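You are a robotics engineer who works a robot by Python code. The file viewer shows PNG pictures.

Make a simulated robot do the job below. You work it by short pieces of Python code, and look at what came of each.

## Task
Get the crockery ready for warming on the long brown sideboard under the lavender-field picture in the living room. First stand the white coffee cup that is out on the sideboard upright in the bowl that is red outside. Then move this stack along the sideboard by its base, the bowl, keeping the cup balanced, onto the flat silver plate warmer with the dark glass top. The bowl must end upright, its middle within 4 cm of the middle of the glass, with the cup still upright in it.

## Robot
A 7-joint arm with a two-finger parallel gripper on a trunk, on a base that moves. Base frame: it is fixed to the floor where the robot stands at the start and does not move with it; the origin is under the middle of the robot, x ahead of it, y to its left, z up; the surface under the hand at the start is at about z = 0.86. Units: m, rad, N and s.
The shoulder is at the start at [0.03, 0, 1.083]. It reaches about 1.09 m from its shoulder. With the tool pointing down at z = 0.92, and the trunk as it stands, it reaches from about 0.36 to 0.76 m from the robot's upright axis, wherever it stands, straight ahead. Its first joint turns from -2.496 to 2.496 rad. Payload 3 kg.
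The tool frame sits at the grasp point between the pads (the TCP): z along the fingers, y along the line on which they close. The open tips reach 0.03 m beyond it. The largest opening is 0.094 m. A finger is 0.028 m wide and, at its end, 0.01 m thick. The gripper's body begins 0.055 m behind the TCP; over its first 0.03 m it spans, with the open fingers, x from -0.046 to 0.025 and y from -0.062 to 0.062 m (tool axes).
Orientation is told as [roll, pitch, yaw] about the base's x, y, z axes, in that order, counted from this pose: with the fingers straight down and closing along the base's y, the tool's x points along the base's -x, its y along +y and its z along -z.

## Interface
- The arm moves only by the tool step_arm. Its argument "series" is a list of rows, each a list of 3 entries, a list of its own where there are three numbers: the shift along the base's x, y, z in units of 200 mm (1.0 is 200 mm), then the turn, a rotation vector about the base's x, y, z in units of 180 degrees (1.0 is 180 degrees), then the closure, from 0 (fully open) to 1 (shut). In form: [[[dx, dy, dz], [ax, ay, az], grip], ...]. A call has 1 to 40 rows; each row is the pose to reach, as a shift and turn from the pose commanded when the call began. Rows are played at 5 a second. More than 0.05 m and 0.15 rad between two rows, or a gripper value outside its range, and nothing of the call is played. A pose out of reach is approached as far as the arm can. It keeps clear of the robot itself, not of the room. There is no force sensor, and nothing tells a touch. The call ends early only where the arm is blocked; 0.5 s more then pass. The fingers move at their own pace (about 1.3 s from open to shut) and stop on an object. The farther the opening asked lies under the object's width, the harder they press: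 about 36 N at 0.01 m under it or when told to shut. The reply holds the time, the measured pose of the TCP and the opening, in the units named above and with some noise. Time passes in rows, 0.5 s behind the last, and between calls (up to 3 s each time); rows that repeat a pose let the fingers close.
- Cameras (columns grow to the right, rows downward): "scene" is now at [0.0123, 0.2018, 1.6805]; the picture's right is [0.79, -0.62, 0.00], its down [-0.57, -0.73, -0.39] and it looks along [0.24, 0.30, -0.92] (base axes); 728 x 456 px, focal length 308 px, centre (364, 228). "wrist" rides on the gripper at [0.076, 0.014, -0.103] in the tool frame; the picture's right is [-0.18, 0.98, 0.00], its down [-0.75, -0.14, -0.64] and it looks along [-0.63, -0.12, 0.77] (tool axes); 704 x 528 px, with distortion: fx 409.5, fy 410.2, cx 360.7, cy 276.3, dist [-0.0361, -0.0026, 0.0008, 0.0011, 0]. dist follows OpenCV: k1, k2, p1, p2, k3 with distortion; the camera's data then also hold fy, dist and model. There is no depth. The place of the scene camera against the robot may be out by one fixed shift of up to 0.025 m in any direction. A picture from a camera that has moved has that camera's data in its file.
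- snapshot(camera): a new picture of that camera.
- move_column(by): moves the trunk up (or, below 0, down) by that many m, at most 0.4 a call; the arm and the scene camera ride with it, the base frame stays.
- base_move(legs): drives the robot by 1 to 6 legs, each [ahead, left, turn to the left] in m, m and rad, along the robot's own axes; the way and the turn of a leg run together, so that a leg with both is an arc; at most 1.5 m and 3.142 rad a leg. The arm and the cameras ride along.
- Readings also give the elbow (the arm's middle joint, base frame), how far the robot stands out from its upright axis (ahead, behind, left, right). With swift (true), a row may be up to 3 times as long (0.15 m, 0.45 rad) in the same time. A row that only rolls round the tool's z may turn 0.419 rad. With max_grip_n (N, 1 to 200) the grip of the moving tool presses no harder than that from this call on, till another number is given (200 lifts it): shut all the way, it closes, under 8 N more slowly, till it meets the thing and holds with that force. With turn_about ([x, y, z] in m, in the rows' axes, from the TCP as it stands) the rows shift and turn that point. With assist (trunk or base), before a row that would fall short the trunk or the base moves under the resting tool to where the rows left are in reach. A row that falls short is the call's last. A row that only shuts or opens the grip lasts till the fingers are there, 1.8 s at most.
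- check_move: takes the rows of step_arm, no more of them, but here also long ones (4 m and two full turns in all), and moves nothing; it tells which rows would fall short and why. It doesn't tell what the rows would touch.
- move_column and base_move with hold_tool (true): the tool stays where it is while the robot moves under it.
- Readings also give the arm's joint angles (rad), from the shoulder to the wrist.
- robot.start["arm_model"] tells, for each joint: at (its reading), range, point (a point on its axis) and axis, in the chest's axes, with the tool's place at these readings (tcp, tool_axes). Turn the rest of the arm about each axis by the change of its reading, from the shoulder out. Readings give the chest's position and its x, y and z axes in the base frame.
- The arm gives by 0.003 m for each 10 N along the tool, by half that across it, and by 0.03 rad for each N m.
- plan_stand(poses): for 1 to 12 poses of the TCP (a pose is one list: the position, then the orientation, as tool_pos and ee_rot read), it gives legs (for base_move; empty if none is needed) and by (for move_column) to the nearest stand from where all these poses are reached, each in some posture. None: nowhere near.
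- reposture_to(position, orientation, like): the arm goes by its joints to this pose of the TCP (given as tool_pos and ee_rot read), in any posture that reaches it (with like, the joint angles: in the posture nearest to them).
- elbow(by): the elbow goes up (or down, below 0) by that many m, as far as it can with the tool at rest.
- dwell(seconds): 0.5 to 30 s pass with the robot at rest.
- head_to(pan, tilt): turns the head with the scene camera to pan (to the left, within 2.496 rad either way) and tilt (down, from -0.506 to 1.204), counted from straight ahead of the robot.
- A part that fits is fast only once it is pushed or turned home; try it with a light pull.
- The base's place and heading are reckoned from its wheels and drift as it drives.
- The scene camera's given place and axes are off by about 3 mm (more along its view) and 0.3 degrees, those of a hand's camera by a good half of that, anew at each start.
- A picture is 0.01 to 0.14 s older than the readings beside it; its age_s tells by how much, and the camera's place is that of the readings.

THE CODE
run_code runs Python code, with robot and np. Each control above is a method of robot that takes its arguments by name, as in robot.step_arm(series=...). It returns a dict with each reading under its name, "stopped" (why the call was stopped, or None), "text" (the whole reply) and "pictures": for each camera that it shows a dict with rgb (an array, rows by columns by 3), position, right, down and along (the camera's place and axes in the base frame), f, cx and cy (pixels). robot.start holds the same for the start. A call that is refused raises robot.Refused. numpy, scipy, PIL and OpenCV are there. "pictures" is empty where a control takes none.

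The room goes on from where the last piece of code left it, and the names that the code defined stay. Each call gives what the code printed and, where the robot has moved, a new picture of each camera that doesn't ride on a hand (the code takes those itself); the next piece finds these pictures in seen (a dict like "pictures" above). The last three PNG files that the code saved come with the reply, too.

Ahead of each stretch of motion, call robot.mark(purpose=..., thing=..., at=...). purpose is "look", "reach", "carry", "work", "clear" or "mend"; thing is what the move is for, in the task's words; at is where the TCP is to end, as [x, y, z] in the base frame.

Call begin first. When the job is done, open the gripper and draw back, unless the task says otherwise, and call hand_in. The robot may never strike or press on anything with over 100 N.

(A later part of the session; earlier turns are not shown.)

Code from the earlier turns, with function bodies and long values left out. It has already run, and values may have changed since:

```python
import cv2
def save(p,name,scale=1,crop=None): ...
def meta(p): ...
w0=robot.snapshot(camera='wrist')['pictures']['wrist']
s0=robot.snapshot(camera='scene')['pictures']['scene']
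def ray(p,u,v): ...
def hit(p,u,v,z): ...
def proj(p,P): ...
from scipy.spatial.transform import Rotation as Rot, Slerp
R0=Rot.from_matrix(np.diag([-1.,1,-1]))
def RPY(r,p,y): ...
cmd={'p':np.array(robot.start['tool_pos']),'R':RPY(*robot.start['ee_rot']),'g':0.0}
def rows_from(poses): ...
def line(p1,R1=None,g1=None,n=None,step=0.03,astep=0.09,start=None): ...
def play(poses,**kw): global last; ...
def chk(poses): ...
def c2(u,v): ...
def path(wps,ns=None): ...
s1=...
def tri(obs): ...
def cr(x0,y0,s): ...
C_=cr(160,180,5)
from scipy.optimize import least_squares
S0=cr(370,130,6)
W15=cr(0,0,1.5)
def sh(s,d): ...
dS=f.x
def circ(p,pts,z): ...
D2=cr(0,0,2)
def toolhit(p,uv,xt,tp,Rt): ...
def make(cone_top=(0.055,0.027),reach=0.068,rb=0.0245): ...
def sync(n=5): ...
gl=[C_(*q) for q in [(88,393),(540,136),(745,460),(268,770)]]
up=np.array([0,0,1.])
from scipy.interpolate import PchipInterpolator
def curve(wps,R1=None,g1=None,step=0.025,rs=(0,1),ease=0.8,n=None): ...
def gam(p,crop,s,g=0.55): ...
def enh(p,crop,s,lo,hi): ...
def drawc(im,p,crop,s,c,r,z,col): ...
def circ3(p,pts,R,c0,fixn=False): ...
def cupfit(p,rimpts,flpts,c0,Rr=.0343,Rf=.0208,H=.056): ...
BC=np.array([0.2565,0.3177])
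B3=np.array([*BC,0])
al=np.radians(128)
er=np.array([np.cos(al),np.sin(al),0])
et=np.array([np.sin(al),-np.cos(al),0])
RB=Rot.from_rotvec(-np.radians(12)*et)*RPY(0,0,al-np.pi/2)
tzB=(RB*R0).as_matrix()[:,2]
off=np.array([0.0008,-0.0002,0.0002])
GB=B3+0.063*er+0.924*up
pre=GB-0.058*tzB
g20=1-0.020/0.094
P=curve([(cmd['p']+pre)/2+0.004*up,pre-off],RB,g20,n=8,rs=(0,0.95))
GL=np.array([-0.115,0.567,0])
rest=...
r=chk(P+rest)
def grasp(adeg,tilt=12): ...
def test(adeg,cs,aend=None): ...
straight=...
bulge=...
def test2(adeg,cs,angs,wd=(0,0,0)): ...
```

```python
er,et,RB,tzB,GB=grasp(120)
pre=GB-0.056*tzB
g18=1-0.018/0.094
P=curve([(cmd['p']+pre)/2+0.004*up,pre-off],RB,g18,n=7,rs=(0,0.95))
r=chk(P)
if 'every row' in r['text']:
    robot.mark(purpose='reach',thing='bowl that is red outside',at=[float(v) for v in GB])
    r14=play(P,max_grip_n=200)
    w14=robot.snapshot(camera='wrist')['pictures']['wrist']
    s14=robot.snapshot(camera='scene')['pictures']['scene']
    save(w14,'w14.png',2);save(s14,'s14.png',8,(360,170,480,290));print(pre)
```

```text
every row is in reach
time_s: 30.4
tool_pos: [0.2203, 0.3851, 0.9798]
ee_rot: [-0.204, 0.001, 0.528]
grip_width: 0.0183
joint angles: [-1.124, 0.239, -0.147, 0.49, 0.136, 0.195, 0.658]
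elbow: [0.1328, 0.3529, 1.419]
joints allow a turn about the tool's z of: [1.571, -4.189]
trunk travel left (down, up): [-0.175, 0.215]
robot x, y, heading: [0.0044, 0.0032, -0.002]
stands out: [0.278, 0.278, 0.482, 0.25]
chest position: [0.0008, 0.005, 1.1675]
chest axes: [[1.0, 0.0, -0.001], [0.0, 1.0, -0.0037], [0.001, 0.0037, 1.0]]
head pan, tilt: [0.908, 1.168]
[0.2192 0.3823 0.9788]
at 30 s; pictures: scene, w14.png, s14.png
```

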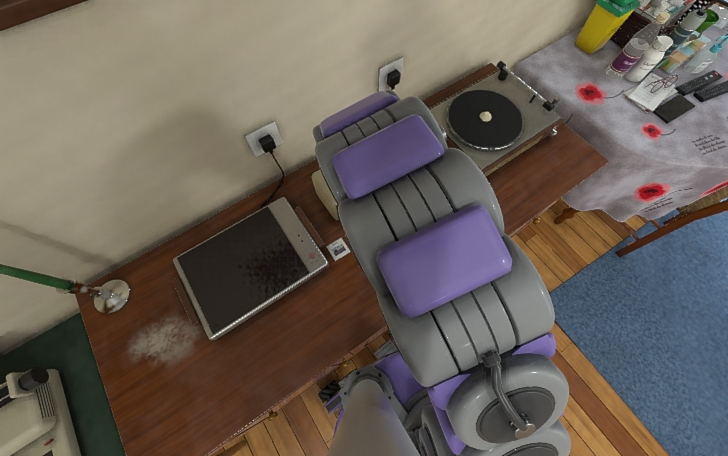

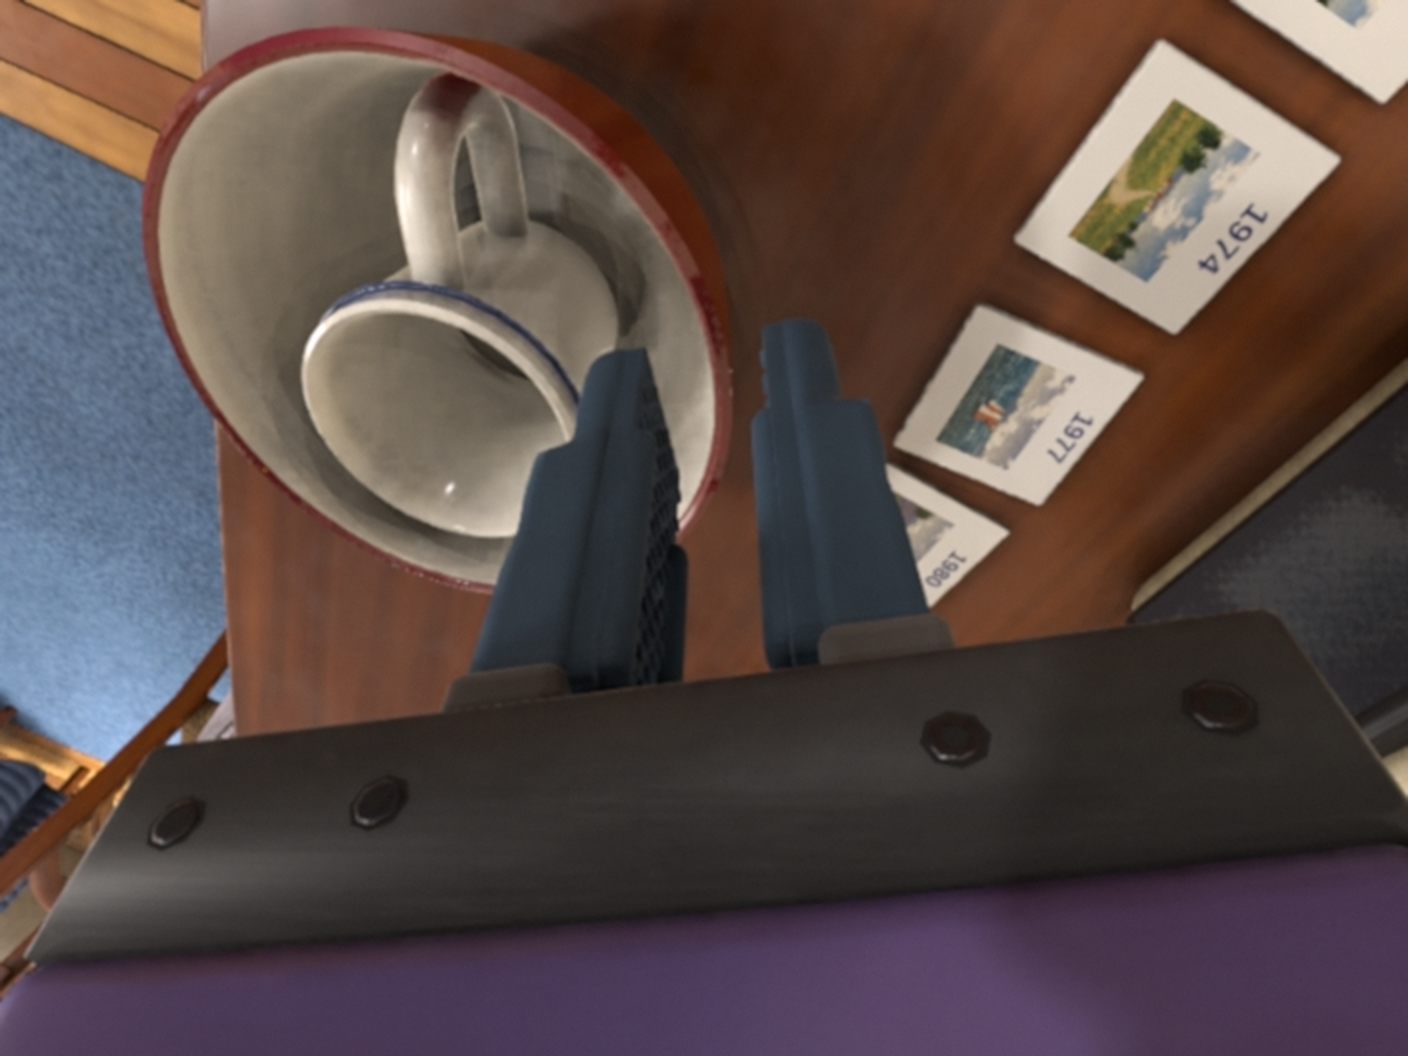

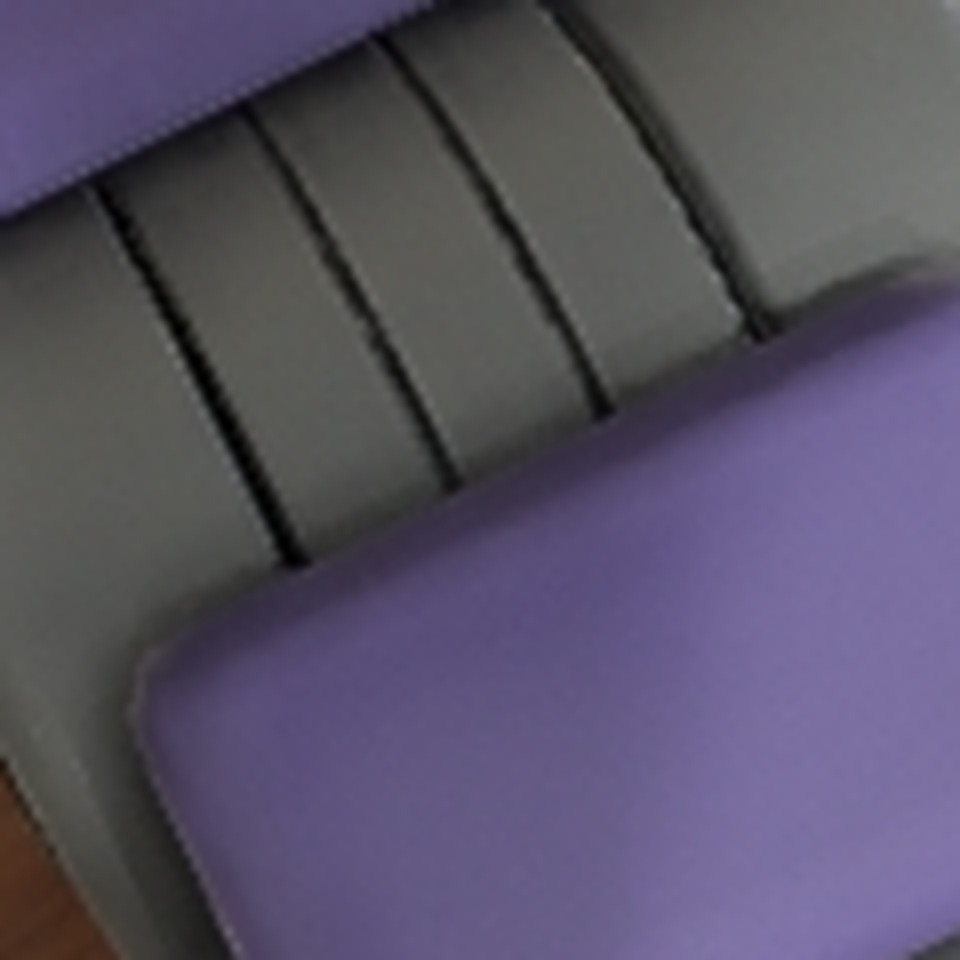

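```python
bi14=[D2(*q) for q in [(158,225),(175,150),(240,80),(340,52),(450,68),(550,125),(640,215),(700,320),(716,410),(700,480),(490,585),(400,555),(300,490),(220,400),(172,300)]]
for z in [.932,.934,.936]: print(z,circ(w14,bi14,z))
print(circ3(w14,bi14,.064,[.26,.317,.934]))
c14=[D2(*q) for q in [(302,375),(315,435),(365,495),(440,530),(510,537),(575,408),(530,345),(460,305),(390,292),(330,312)]]
x,e=circ3(w14,c14,.0343,[.27,.32,.935]);print(x,e,'cup extent along er',(x[:3]-B3)@er+.0343)
print('meas-cmd',np.array(r14['tool_pos'])-cmd['p'],(np.array(r14['tool_pos'])-cmd['p'])@er)
tp=np.array(r14['tool_pos']);Rt=(RPY(*r14['ee_rot'])*R0).as_matrix()
for nm,q in [('inner',circ(w14,bi14,.934)[0])]:
    Pw=np.r_[q[:2],.934]+q[2]*er;print('inner rim in tool frame',Rt.T@(Pw-tp))
```

```text
0.932 (array([0.2566, 0.3165, 0.064 ]), np.float64(0.0005640064269829474))
0.934 (array([0.255 , 0.3173, 0.0631]), np.float64(0.000556253761319953))
0.936 (array([0.2533, 0.3181, 0.0622]), np.float64(0.0005485010956569545))
(array([ 0.2557,  0.317 ,  0.9337,  0.0151, -0.0179]), np.float64(0.0003948427419114383))
[ 0.2715  0.3196  0.9312 -0.013   0.0798] 0.00034518593868643524 cup extent along er 0.028480092946740143
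meas-cmd [0.0019 0.0026 0.0012] 0.0012538524485198133
inner rim in tool frame [ 0.0039 -0.0033  0.0475]
at 30 s; pictures: none, as the robot has not moved
```

```python
ty=(RB*R0).as_matrix()[:,1]
tgt=cmd['p']+0.057*tzB-0.0018*ty-0.0033*et
P=line(cmd['p']+0.016*tzB-0.0018*ty-0.0033*et,n=2);P+=line(tgt,n=5,start=P[-1])
P+=[(tgt,RB,g18),(tgt,RB,1.0)]
r15=play(P)
w15=robot.snapshot(camera='wrist')['pictures']['wrist']
save(w15,'w15.png',2);print(GB,tgt)
```

```text
time_s: 32.8
tool_pos: [0.2251, 0.37, 0.9251]
ee_rot: [-0.212, 0.004, 0.529]
grip_width: 0.008
joint angles: [-1.107, 0.279, -0.154, 0.499, 0.141, 0.145, 0.661]
elbow: [0.1439, 0.3663, 1.37]
joints allow a turn about the tool's z of: [2.793, -4.363]
trunk travel left (down, up): [-0.175, 0.215]
robot x, y, heading: [0.0044, 0.0032, -0.002]
stands out: [0.278, 0.278, 0.47, 0.25]
chest position: [0.001, 0.0048, 1.1675]
chest axes: [[1.0, 0.0, -0.0011], [0.0, 1.0, -0.0035], [0.0011, 0.0035, 1.0]]
head pan, tilt: [0.908, 1.168]
[0.225  0.3723 0.924 ] [0.2223 0.3691 0.9232]
at 33 s; pictures: scene, w15.png
```

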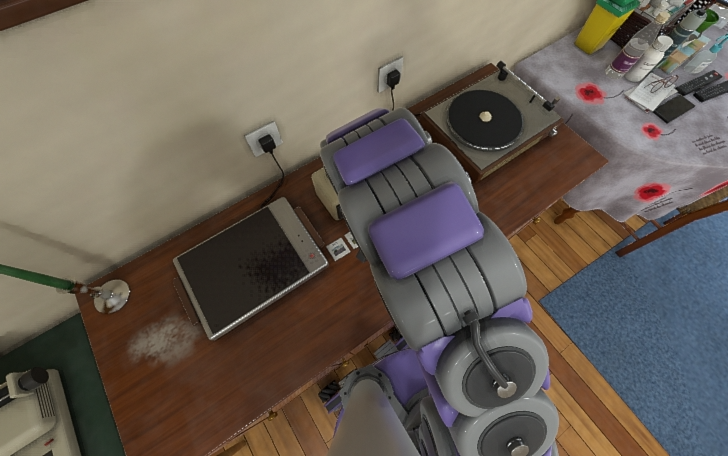

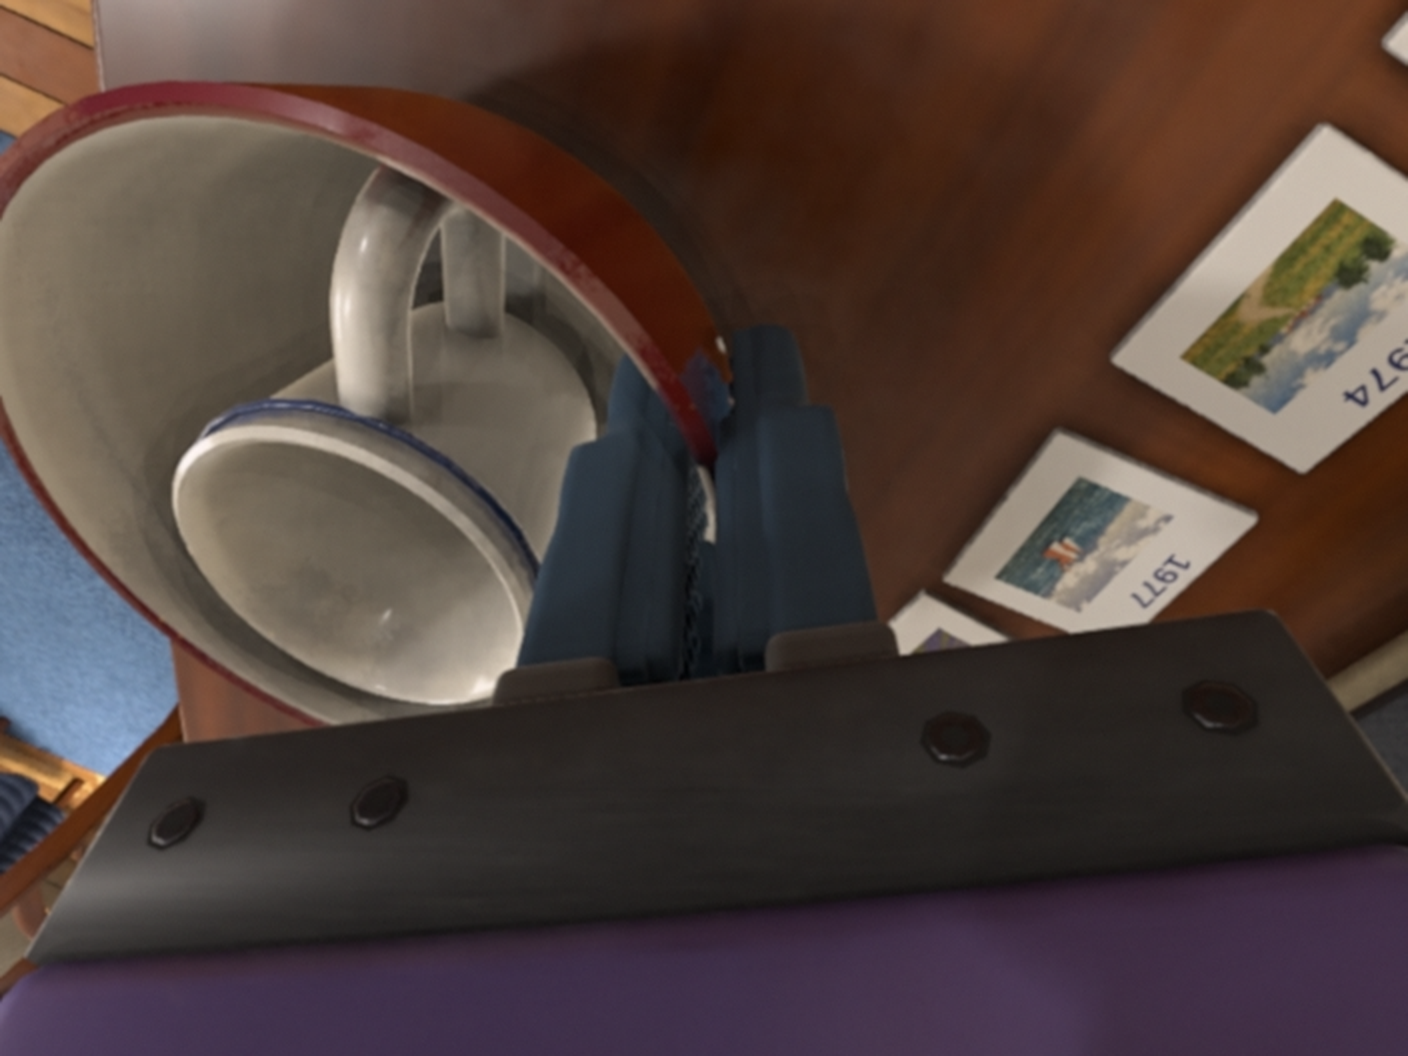

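```python
robot.mark(purpose='carry',thing='bowl with the cup in it',at=[-0.113,0.63,0.963])
r16=play(line(cmd['p']+0.025*up,n=5))
w16=robot.snapshot(camera='wrist')['pictures']['wrist']
save(w16,'w16.png',2)
```

```text
time_s: 34.1
tool_pos: [0.224, 0.3702, 0.9482]
ee_rot: [-0.197, 0.0, 0.526]
grip_width: 0.0079
joint angles: [-1.114, 0.257, -0.143, 0.506, 0.138, 0.155, 0.646]
elbow: [0.1411, 0.3577, 1.3984]
joints allow a turn about the tool's z of: [2.269, -4.363]
trunk travel left (down, up): [-0.175, 0.215]
robot x, y, heading: [0.0044, 0.0032, -0.002]
stands out: [0.278, 0.278, 0.468, 0.25]
chest position: [0.001, 0.005, 1.1675]
chest axes: [[1.0, 0.0, -0.0011], [0.0, 1.0, -0.0037], [0.0011, 0.0037, 1.0]]
head pan, tilt: [0.908, 1.168]
at 34 s; pictures: scene, w16.png
```

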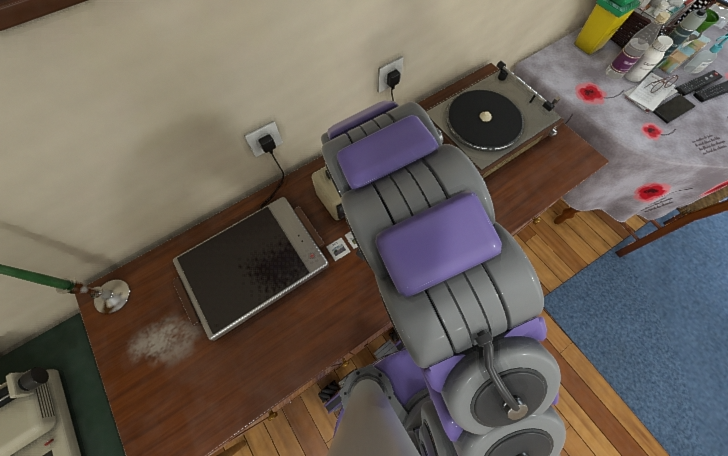

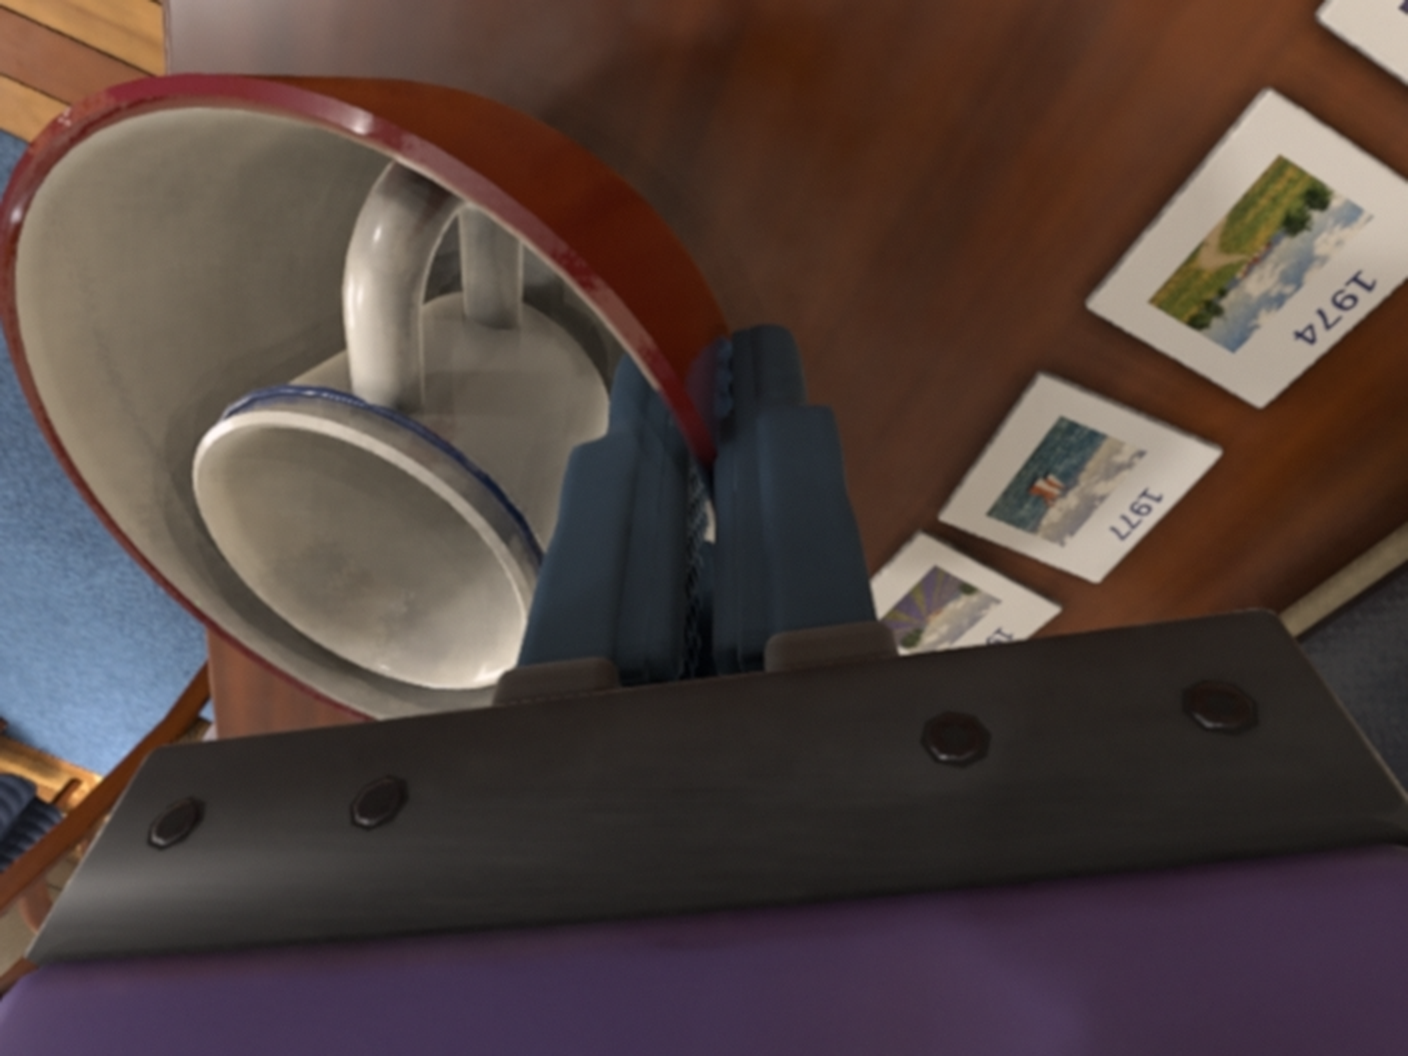

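```python
bi15=[D2(*q) for q in [(3,215),(70,142),(190,115),(310,132),(430,185),(540,265),(630,355),(688,445),(335,722),(240,675),(140,600),(50,495),(3,405)]]
bi16=[D2(*q) for q in [(16,270),(35,190),(100,128),(205,108),(320,127),(440,182),(545,260),(630,355),(688,445),(385,718),(290,675),(185,598),(90,485),(32,375)]]
for nm,p,pts,r in [('15',w15,bi15,r15),('16',w16,bi16,r16)]:
    x,e=circ3(p,pts,.0635,[.26,.317,.95]);print(nm,x,e,'lean er,et',np.degrees(x[3:]@er[:2]),np.degrees(x[3:]@et[:2]),'rel tcp',(x[:3]-r['tool_pos'])@np.c_[er,et,up])
c15=[D2(*q) for q in [(172,495),(195,565),(260,640),(350,688),(440,705),(525,600),(480,520),(410,463),(330,428),(250,424),(195,448)]]
c16=[D2(*q) for q in [(193,475),(215,545),(280,620),(370,670),(460,689),(533,595),(490,510),(420,448),(340,414),(270,408),(215,428)]]
for p,pts in [(w15,c15),(w16,c16)]:
    x,e=circ3(p,pts,.0343,[.27,.32,.95]);print('cup',x,e,np.degrees(x[3:]@er[:2]),np.degrees(x[3:]@et[:2]))
w17=robot.snapshot(camera='wrist')['pictures']['wrist']
def shift(a,b,box):
    A=a['rgb'][box[1]:box[3],box[0]:box[2]].astype(np.float32).mean(2);B=b['rgb'][box[1]:box[3],box[0]:box[2]].astype(np.float32).mean(2)
    return cv2.phaseCorrelate(A,B,cv2.createHanningWindow(A.shape[::-1],cv2.CV_32F))
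print(shift(w16,w17,(70,120,250,350)))
```

```text
15 [ 0.2529  0.313   0.9341 -0.0232  0.0052] 0.0002144673969559937 lean er,et 0.9206860454083139 -1.0042022518177967 rel tcp [-0.0633 -0.0044  0.009 ]
16 [ 0.2523  0.3134  0.9529  0.0014 -0.061 ] 0.0003861778170780582 lean er,et -3.063276243197057 -1.6791327306353445 rel tcp [-0.0633 -0.0039  0.0047]
cup [ 0.2706  0.3123  0.9317 -0.0408  0.0203] 0.0002603859730367767 2.1746995380522938 -1.444661067018814
cup [ 0.2687  0.3136  0.9505 -0.004  -0.0347] 0.00037643280346977406 -1.6062584368295307 -1.1912731087110964
((-0.05312665874562583, -0.00043914377198461807), 0.8621327470850062)
at 34 s; pictures: none, as the robot has not moved
```

```python
print('frame',[hit(sh(s1,dS),u,v,1.0) for u,v in [(0,31)]])
for u,v in [(0,31),(85,0),(267,143),(393,78)]:
    q=sh(s1,dS);d=ray(q,u,v);o=q['position'];print(o+d*(0.775-o[1])/d[1])
off=np.array([0.002,0.0012,0.0005])
c_now=cmd['p']+off-0.0633*er-0.004*et+0.0045*up     # rim centre
arm=cmd['p']-c_now; Rnow=cmd['R']
Rlev=Rot.from_rotvec(-np.radians(3.4)*et+np.radians(-0.8)*er)
print('levelled normal',Rlev.apply(np.array([0.0014,-0.061,1])))
def stackpose(c,da,lev):
    Q=Rot.from_rotvec(np.radians(da)*up)*Rot.from_rotvec(Rlev.as_rotvec()*lev)
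    return (np.array(c)+Q.apply(arm),Q*Rnow,1.0)
Wc=np.array([c_now,[0.238,0.325,0.983],[0.19,0.36,1.002],[0.12,0.41,1.006],[0.03,0.472,1.006],[-0.05,0.525,1.004],[-0.115,0.565,0.995]])
d=np.r_[0,np.cumsum(np.linalg.norm(np.diff(Wc,axis=0),axis=1))];sp=PchipInterpolator(d/d[-1],Wc)
n=32;P=[]
for i in range(1,n+1):
    t=i/n;s=0.1*t+0.9*(3*t*t-2*t**3)
    P.append(stackpose(sp(s),-55*(1-(1-s)**1.4),min(1,t/0.25)))
tail=[stackpose([-0.115,0.565,0.972],-55,1)]
tzE=(tail[0][1]*R0).as_matrix()[:,2]
tail+=[(tail[0][0]-0.06*tzE,tail[0][1],.8),(tail[0][0]-0.06*tzE+np.array([.05,-.03,.05]),tail[0][1],.8)]
chk(P+tail);print(P[-1][0],tzE, max(np.linalg.norm(a[0]-b[0]) for a,b in zip(P,P[1:])))
```

```text
frame [array([-0.3365,  1.7201,  1.    ])]
[-0.1307  0.775   1.4257]
[-0.0255  0.775   1.424 ]
[0.1209 0.775  1.01  ]
[0.5693 0.775  0.9787]
levelled normal [-0.0404 -0.0166  1.0009]
every row is in reach
[-0.0868  0.6212  0.9863] [-0.0999 -0.2464 -0.964 ] 0.018603942437807105
at 34 s; pictures: scene
```

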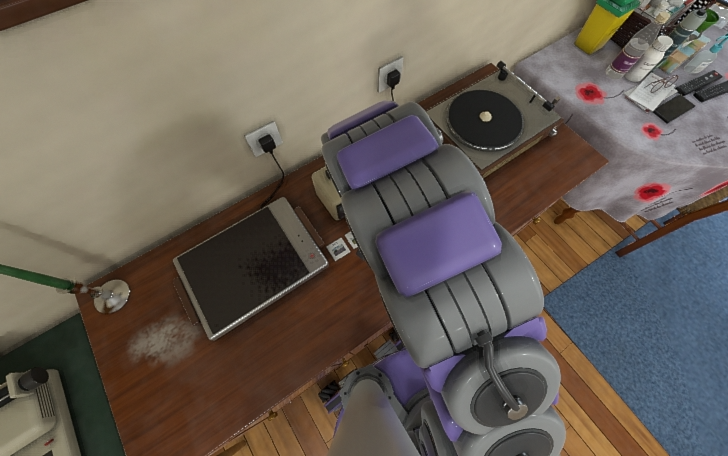

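```python
Rlev=Rot.from_rotvec(-np.radians(3.3)*et+np.radians(1.0)*er)
print('levelled normal',Rlev.apply(np.array([0.0014,-0.061,1])))
P=[]
for i in range(1,n+1):
    t=i/n;s=0.1*t+0.9*(3*t*t-2*t**3)
    P.append(stackpose(sp(s),-55*(1-(1-s)**1.4),min(1,t/0.25)))
r=chk(P+[stackpose([-0.115,0.565,0.972],-55,1)])
if 'every row' in r['text']:
    robot.mark(purpose='carry',thing='bowl with the cup in it',at=[-0.086,0.622,0.963])
    r18=play(P)
    w18=robot.snapshot(camera='wrist')['pictures']['wrist']
    s18=robot.snapshot(camera='scene')['pictures']['scene']
    save(w18,'w18.png',2);save(s18,'s18.png',4,(120,130,380,360))
```

```text
levelled normal [-0.0123 -0.0023  1.0018]
every row is in reach
time_s: 41.3
tool_pos: [-0.0863, 0.622, 0.9858]
ee_rot: [-0.262, 0.012, -0.432]
grip_width: 0.008
joint angles: [-1.307, 0.443, -0.267, 0.108, 0.29, 0.515, 2.211]
elbow: [-0.0018, 0.4704, 1.3186]
joints allow a turn about the tool's z of: [0.175, -5.236]
trunk travel left (down, up): [-0.175, 0.215]
robot x, y, heading: [0.0044, 0.0032, -0.002]
stands out: [0.278, 0.278, 0.725, 0.25]
chest position: [-0.0005, 0.0073, 1.1691]
chest axes: [[1.0, 0.0, 0.0001], [0.0, 1.0, -0.0056], [-0.0001, 0.0056, 1.0]]
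head pan, tilt: [0.908, 1.168]
at 41 s; pictures: scene, w18.png, s18.png
```

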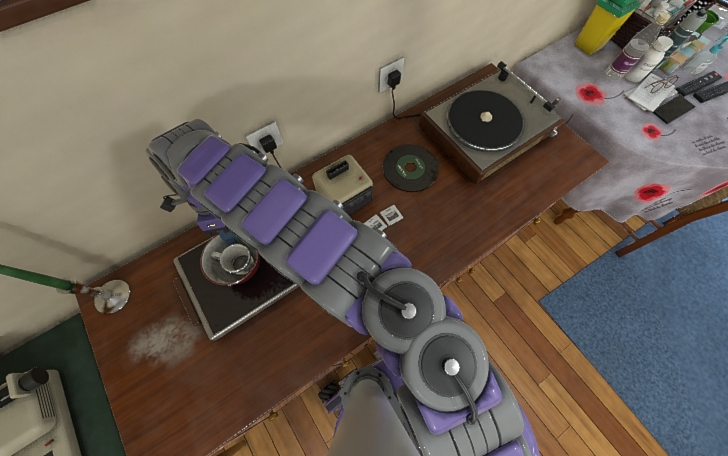

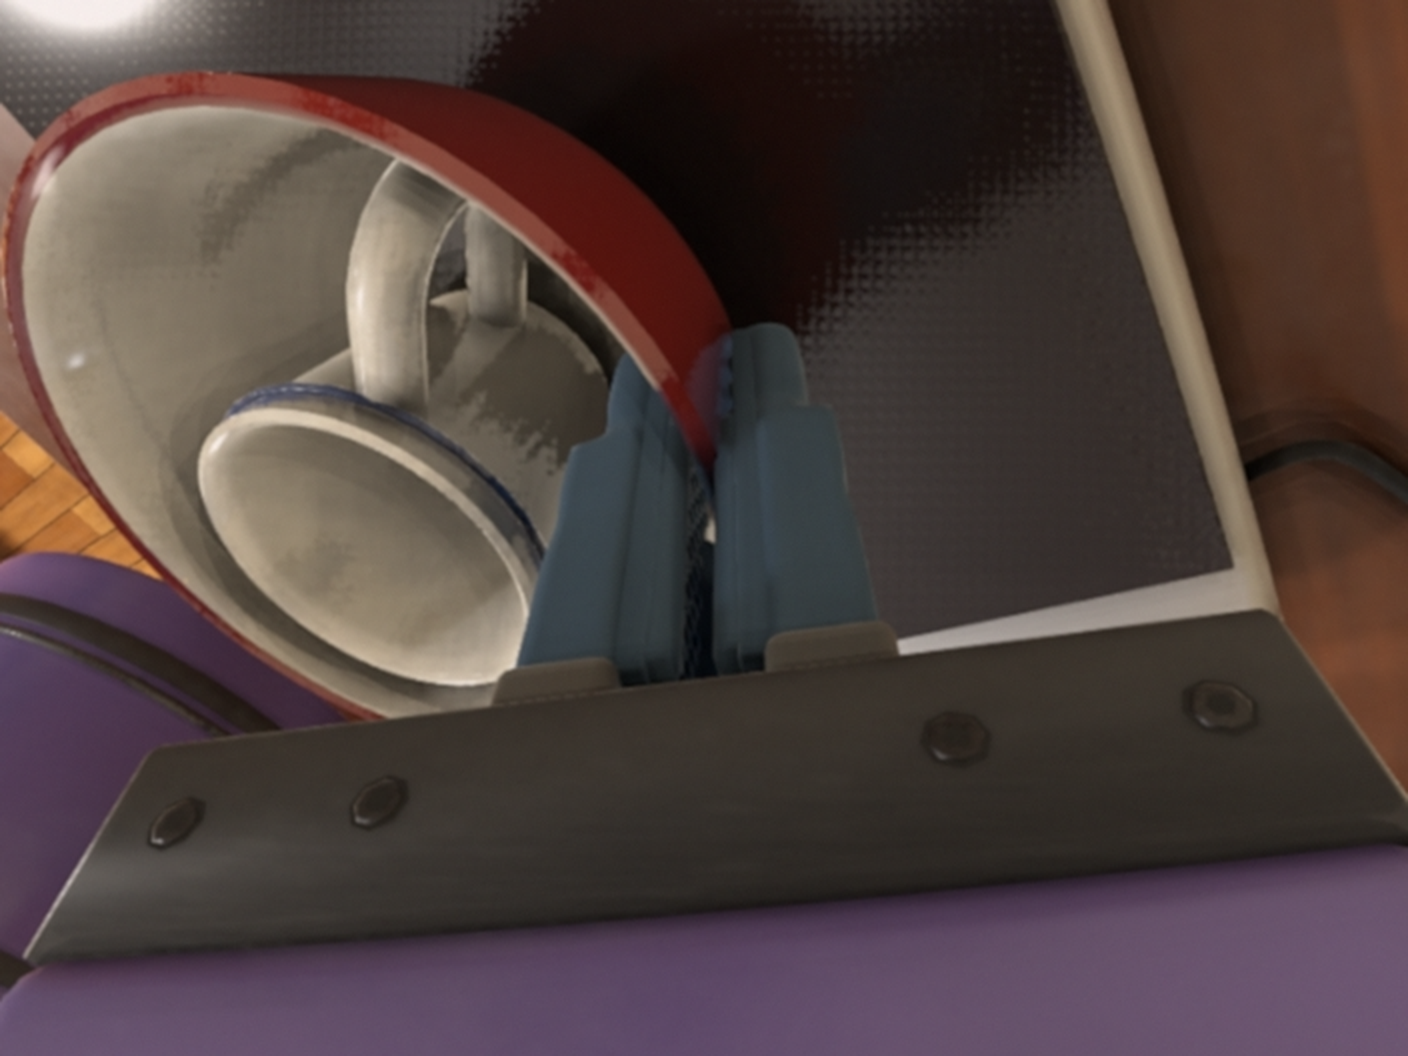

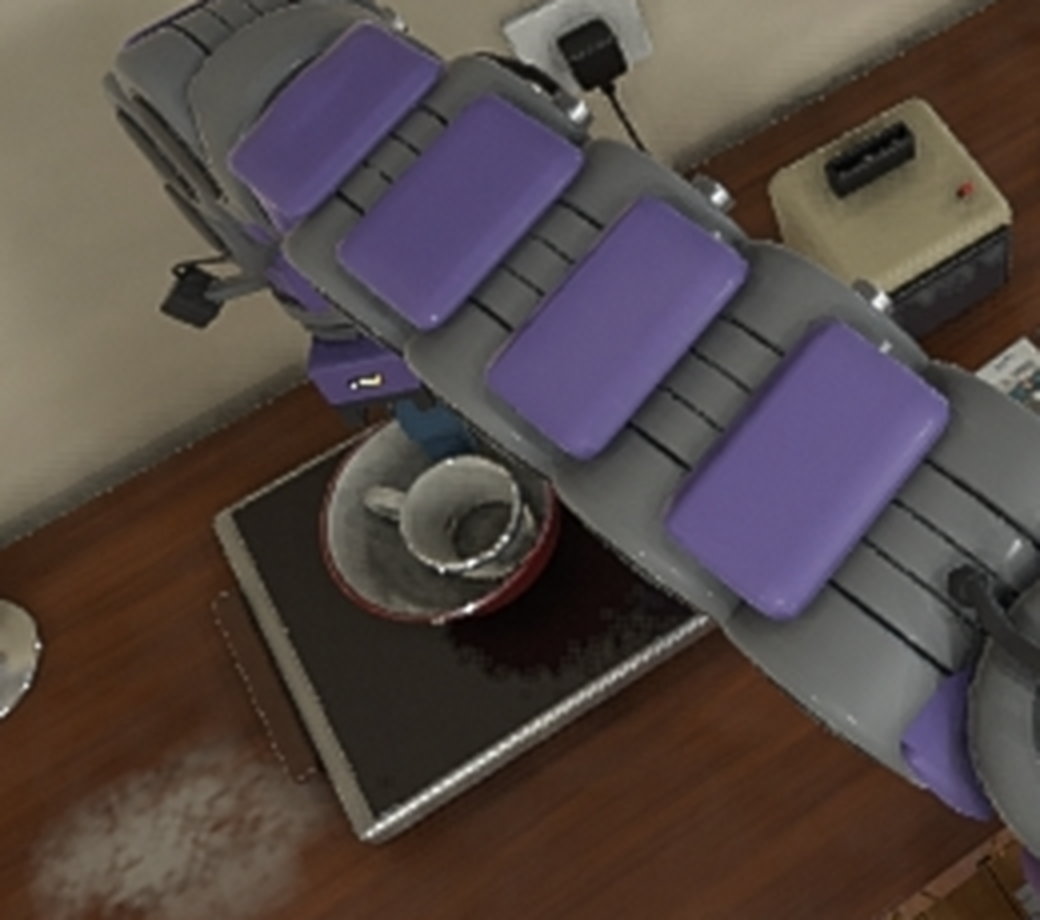

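```python
print('corner',tri([(w0,W15(597,188)),(w18,D2(1235,568))]))
# refit scene offset with all triangulated points
pts3=[([0.2175,0.4318,0.8670],s1,C_(1063,283)),([0.2164,0.4815,0.8670],s1,C_(1012,220)),([0.3278,0.4742,0.868],s0,S0(148,449)),([0.3217,0.4245,0.8677],s0,S0(201,524)),([0.4540,0.5432,0.8675],s0,S0(243,220))]
f=least_squares(lambda d:np.concatenate([proj(sh(s,d),X)[0]-uv for X,s,uv in pts3]+[d/0.02*0.5]),np.zeros(3));print(f.x,dS)
for dd in (dS,f.x):
    for a,c in [((192,243),(745,460)),((597,188),(540,136)),((351,267),(711,305))]:
        print('glass',tri([(w0,W15(*a)),(sh(s1,dd),C_(*c))])[0])
    G=np.array([hit(sh(s1,dd),*q,.904) for q in gl]);print('middle',G.mean(0))
bi18=[D2(*q) for q in [(22,270),(40,190),(105,126),(210,105),(322,124),(442,180),(547,258),(631,355),(689,445),(388,718),(295,675),(190,598),(96,485),(38,375)]]
x,e=circ3(w18,bi18,.0635,[-.115,.565,.99]);print('bowl',x,e)
H4=cr(120,130,4)
print('scene bowl',circ(sh(s18,dS),[H4(*q) for q in [(320,530),(335,470),(385,422),(335,580),(380,612),(440,622),(510,590),(548,530)]],x[2]))
# glass back edge in both wrist views
for z in [.898,.902,.906]:
    print(z,hit(w18,*D2(1235,568),z),hit(w0,*W15(597,188),z),hit(w18,*D2(1055,0),z),hit(w0,*W15(584,0),z))
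```

```text
corner (array([0.0265, 0.6774, 0.9081]), [np.float64(0.0015651913778439715), np.float64(0.001565191377843881)])
[-0.0126 -0.0022 -0.0042] [-0.0177 -0.0075  0.0074]
glass [0.0122 0.444  0.9072]
glass [0.0271 0.6753 0.9022]
glass [0.0458 0.5277 0.9047]
middle [-0.1148  0.5667  0.904 ]
glass [0.0147 0.4447 0.9074]
glass [0.0307 0.6762 0.8963]
glass [0.0485 0.5277 0.9033]
middle [-0.1081  0.5665  0.904 ]
bowl [-0.1167  0.5663  0.9962 -0.0208  0.0129] 0.0003748586831254625
scene bowl (array([-0.1167,  0.5616,  0.0681]), np.float64(0.001035710555952384))
0.898 [0.0362 0.6783 0.898 ] [0.0299 0.6761 0.898 ] [-0.1106  0.6869  0.898 ] [-0.0585  0.6818  0.898 ]
0.902 [0.0325 0.6786 0.902 ] [0.0285 0.676  0.902 ] [-0.1112  0.6869  0.902 ] [-0.059   0.6817  0.902 ]
0.906 [0.0288 0.6788 0.906 ] [0.027  0.6759 0.906 ] [-0.1118  0.687   0.906 ] [-0.0594  0.6815  0.906 ]
at 41 s; pictures: none, as the robot has not moved
```

```python
r19=play(line(cmd['p']+np.array([0.003,0.0005,-0.0245]),n=7))
w19=robot.snapshot(camera='wrist')['pictures']['wrist']
print('bowl shift in the hand picture',shift(w18,w19,(70,120,250,350)),'(lift gave',shift(w15,w16,(70,120,250,350)),')')
save(w19,'w19.png',2)
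```

```text
time_s: 43.0
tool_pos: [-0.0816, 0.6251, 0.9683]
ee_rot: [-0.263, 0.02, -0.434]
grip_width: 0.0079
joint angles: [-1.302, 0.459, -0.265, 0.103, 0.276, 0.506, 2.204]
elbow: [0.0017, 0.4738, 1.2989]
joints allow a turn about the tool's z of: [0.175, -5.236]
trunk travel left (down, up): [-0.175, 0.215]
robot x, y, heading: [0.0044, 0.0032, -0.002]
stands out: [0.278, 0.278, 0.726, 0.25]
chest position: [0.0007, 0.0057, 1.1668]
chest axes: [[1.0, 0.0, -0.0003], [0.0, 1.0, -0.0048], [0.0003, 0.0048, 1.0]]
head pan, tilt: [0.908, 1.168]
bowl shift in the hand picture ((-4.720363757757738, 3.2526040218951238), 0.8573079949838144) (lift gave ((10.465050725927725, -8.329702552085365), 0.4759847723113166) )
at 43 s; pictures: scene, w19.png
```

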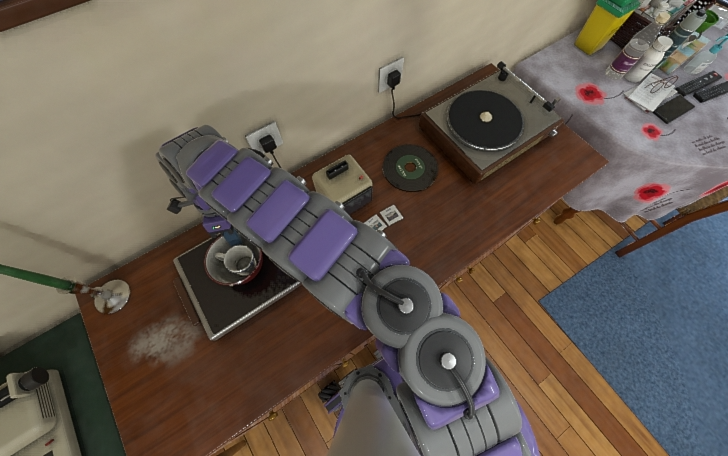

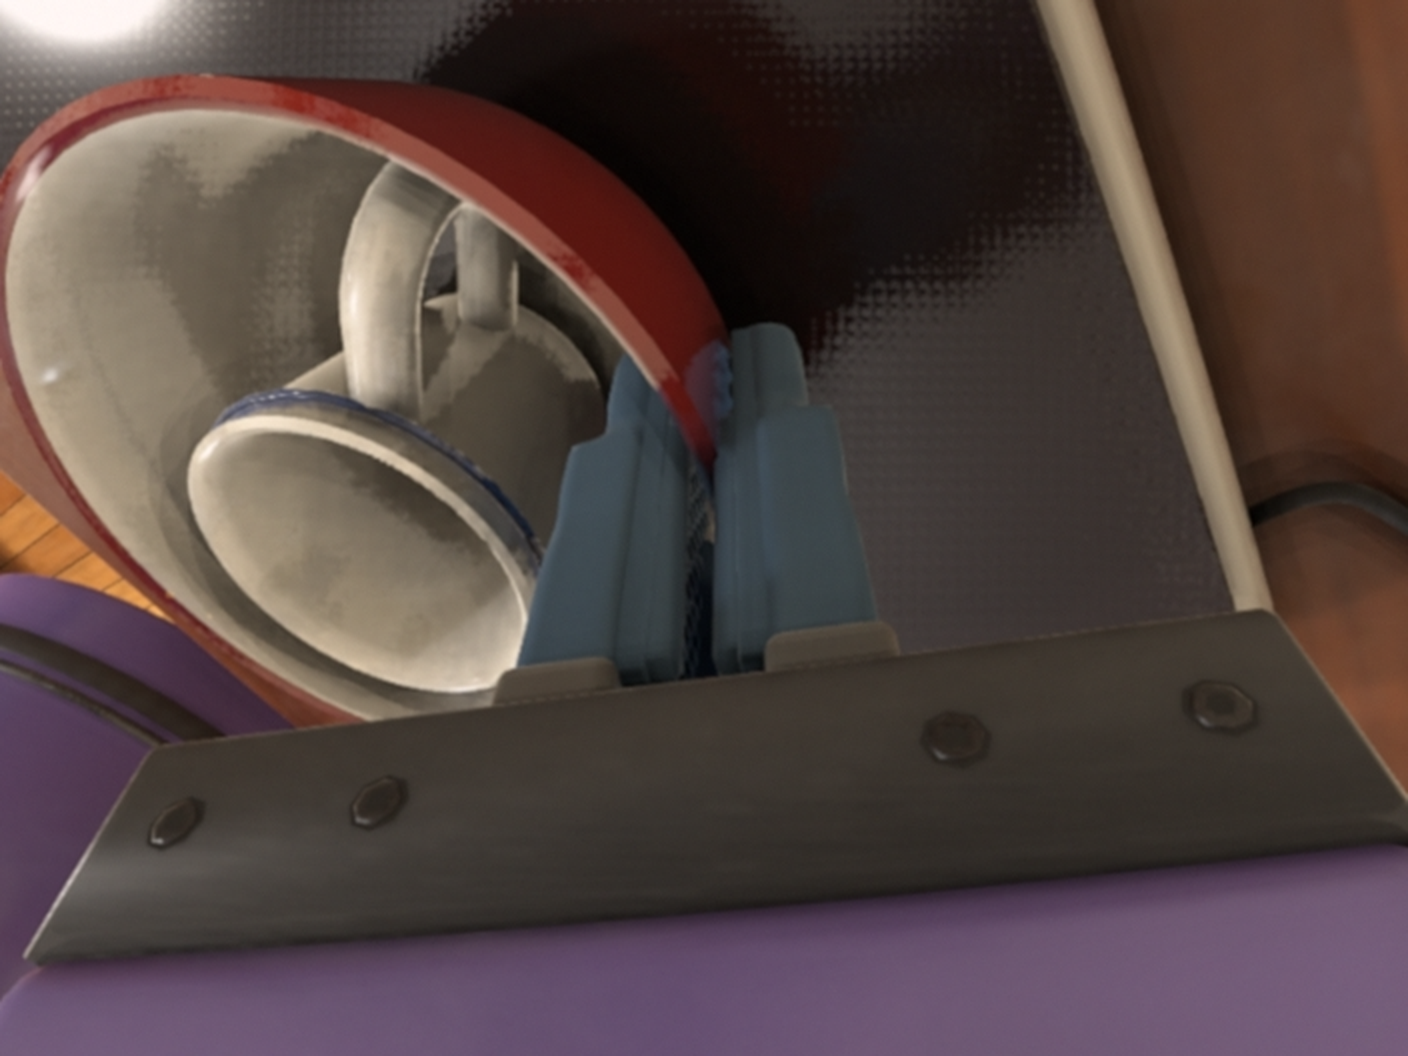

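```python
bi19=[D2(*q) for q in [(5,280),(25,190),(90,130),(200,110),(320,128),(440,185),(545,260),(630,355),(688,445),(372,720),(280,677),(172,598),(75,485),(18,375)]]
x,e=circ3(w19,bi19,.0635,[-.115,.565,.98]);
a2=np.radians(65);er2=np.array([np.cos(a2),np.sin(a2),0]);et2=np.array([np.sin(a2),-np.cos(a2),0])
print('bowl',x,e,np.degrees(x[3:]@er2[:2]),np.degrees(x[3:]@et2[:2]))
x8,_=circ3(w18,bi18,.0635,[-.115,.565,.99]);print(np.degrees(x8[3:]@er2[:2]),np.degrees(x8[3:]@et2[:2]))
print(cmd['p'],cmd['R'].as_euler('xyz'))
```

```text
bowl [-0.1127  0.57    0.9766  0.0102  0.0232] 0.0002500579935132148 1.452842683424874 -0.031477123232280683
0.16475417489391317 -1.393153922202594
[-0.084   0.6218  0.9618] [-0.267   0.0174 -0.4368]
at 43 s; pictures: none, as the robot has not moved
```

```python
Rr_=Rot.from_rotvec(np.radians(1.8)*et2)*cmd['R']
P=line(cmd['p']+np.array([0.001,0.001,0.005]),Rr_,n=2)
P+=[(P[-1][0],Rr_,1.0),(P[-1][0],Rr_,1-0.019/0.094)]
robot.mark(purpose='clear',thing='bowl with the cup in it',at=[-0.077,0.637,1.025])
r20=play(P)
w20=robot.snapshot(camera='wrist')['pictures']['wrist']
save(w20,'w20.png',2)
```

```text
time_s: 44.2
tool_pos: [-0.0825, 0.6239, 0.9656]
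ee_rot: [-0.231, 0.016, -0.428]
grip_width: 0.019
joint angles: [-1.299, 0.447, -0.276, 0.12, 0.278, 0.487, 2.199]
elbow: [-0.0008, 0.469, 1.3086]
joints allow a turn about the tool's z of: [0.175, -5.236]
trunk travel left (down, up): [-0.175, 0.215]
robot x, y, heading: [0.0044, 0.0032, -0.002]
stands out: [0.278, 0.278, 0.72, 0.25]
chest position: [0.0004, 0.006, 1.1666]
chest axes: [[1.0, 0.0, 0.0], [0.0, 1.0, -0.005], [0.0, 0.005, 1.0]]
head pan, tilt: [0.908, 1.168]
at 44 s; pictures: scene, w20.png
```

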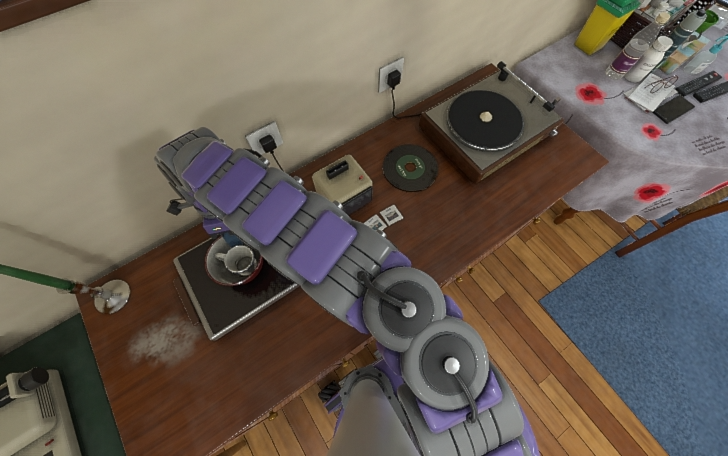

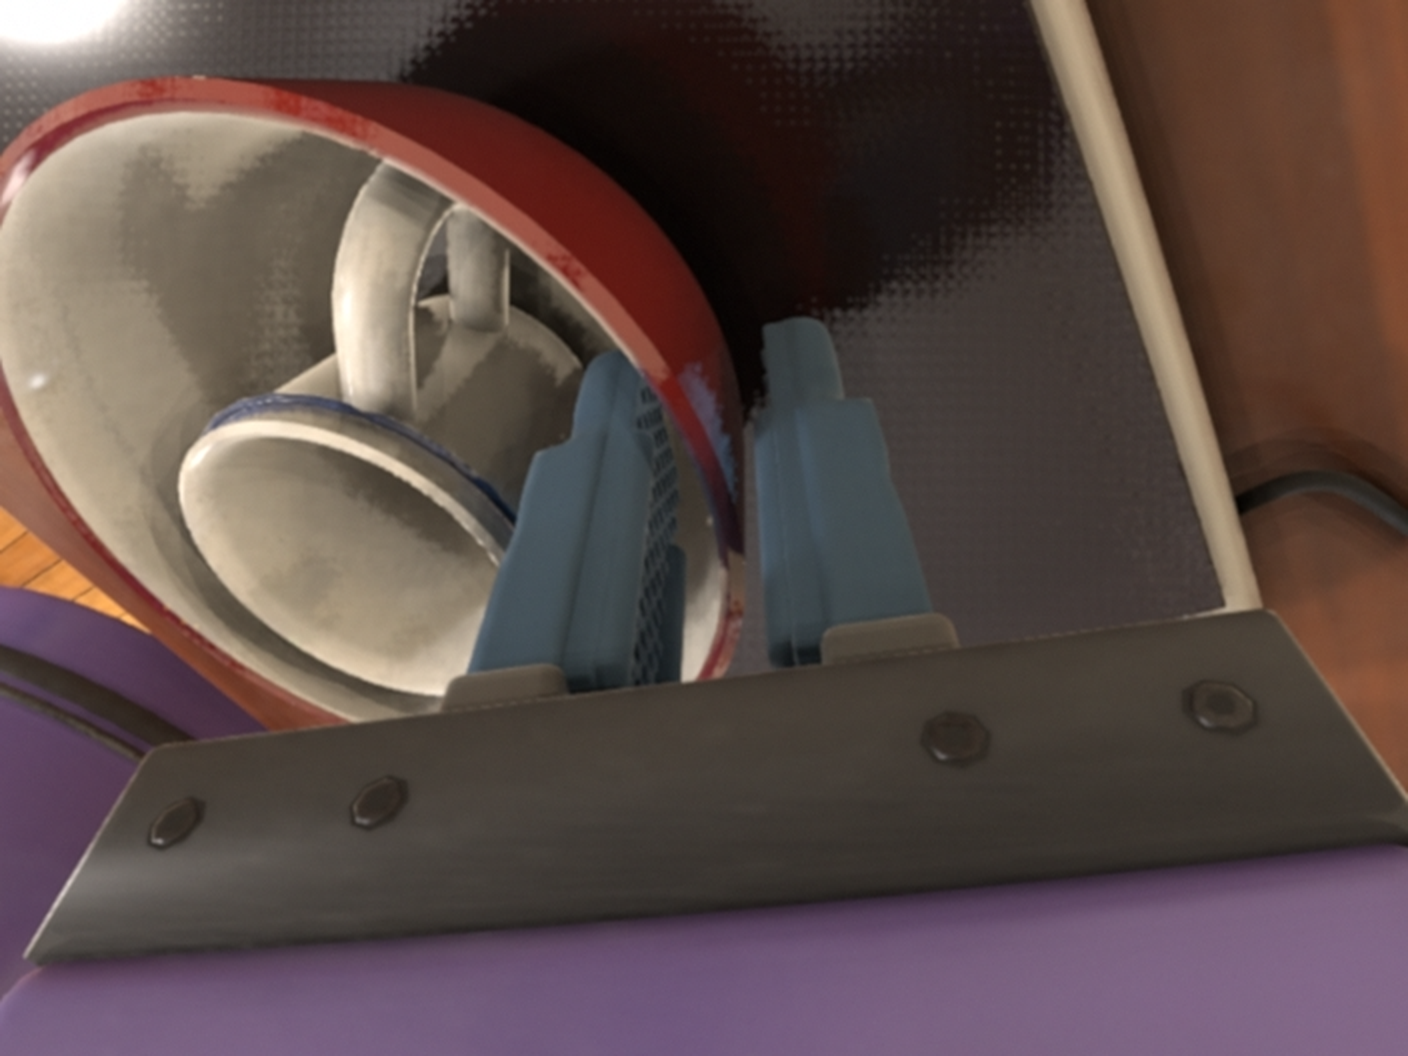

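```python
tzE=(cmd['R']*R0).as_matrix()[:,2]
P=line(cmd['p']-0.058*tzE,n=5)
P+=line([-0.075,0.64,1.10],RPY(-0.05,0,-0.3),0.0,n=6,start=P[-1])
r=chk(P)
if 'every row' in r['text']:
    robot.mark(purpose='clear',thing='bowl with the cup in it',at=[-0.075,0.64,1.10])
    r21=play(P)
    w21=robot.snapshot(camera='wrist')['pictures']['wrist']
    s21=robot.snapshot(camera='scene')['pictures']['scene']
    save(w21,'w21.png',2);save(s21,'s21.png',7,(160,190,330,345))
```

```text
every row is in reach
time_s: 46.9
tool_pos: [-0.0729, 0.6401, 1.1006]
ee_rot: [-0.044, -0.003, -0.3]
grip_width: 0.0937
joint angles: [-1.278, 0.358, -0.305, 0.126, 0.298, 0.51, 2.105]
elbow: [-0.0182, 0.4328, 1.4075]
joints allow a turn about the tool's z of: [0.175, -5.236]
trunk travel left (down, up): [-0.175, 0.215]
robot x, y, heading: [0.0044, 0.0032, -0.002]
stands out: [0.278, 0.278, 0.712, 0.25]
chest position: [0.0005, 0.0057, 1.1666]
chest axes: [[1.0, 0.0, -0.0001], [0.0, 1.0, -0.0049], [0.0001, 0.0049, 1.0]]
head pan, tilt: [0.908, 1.168]
at 47 s; pictures: scene, w21.png, s21.png
```

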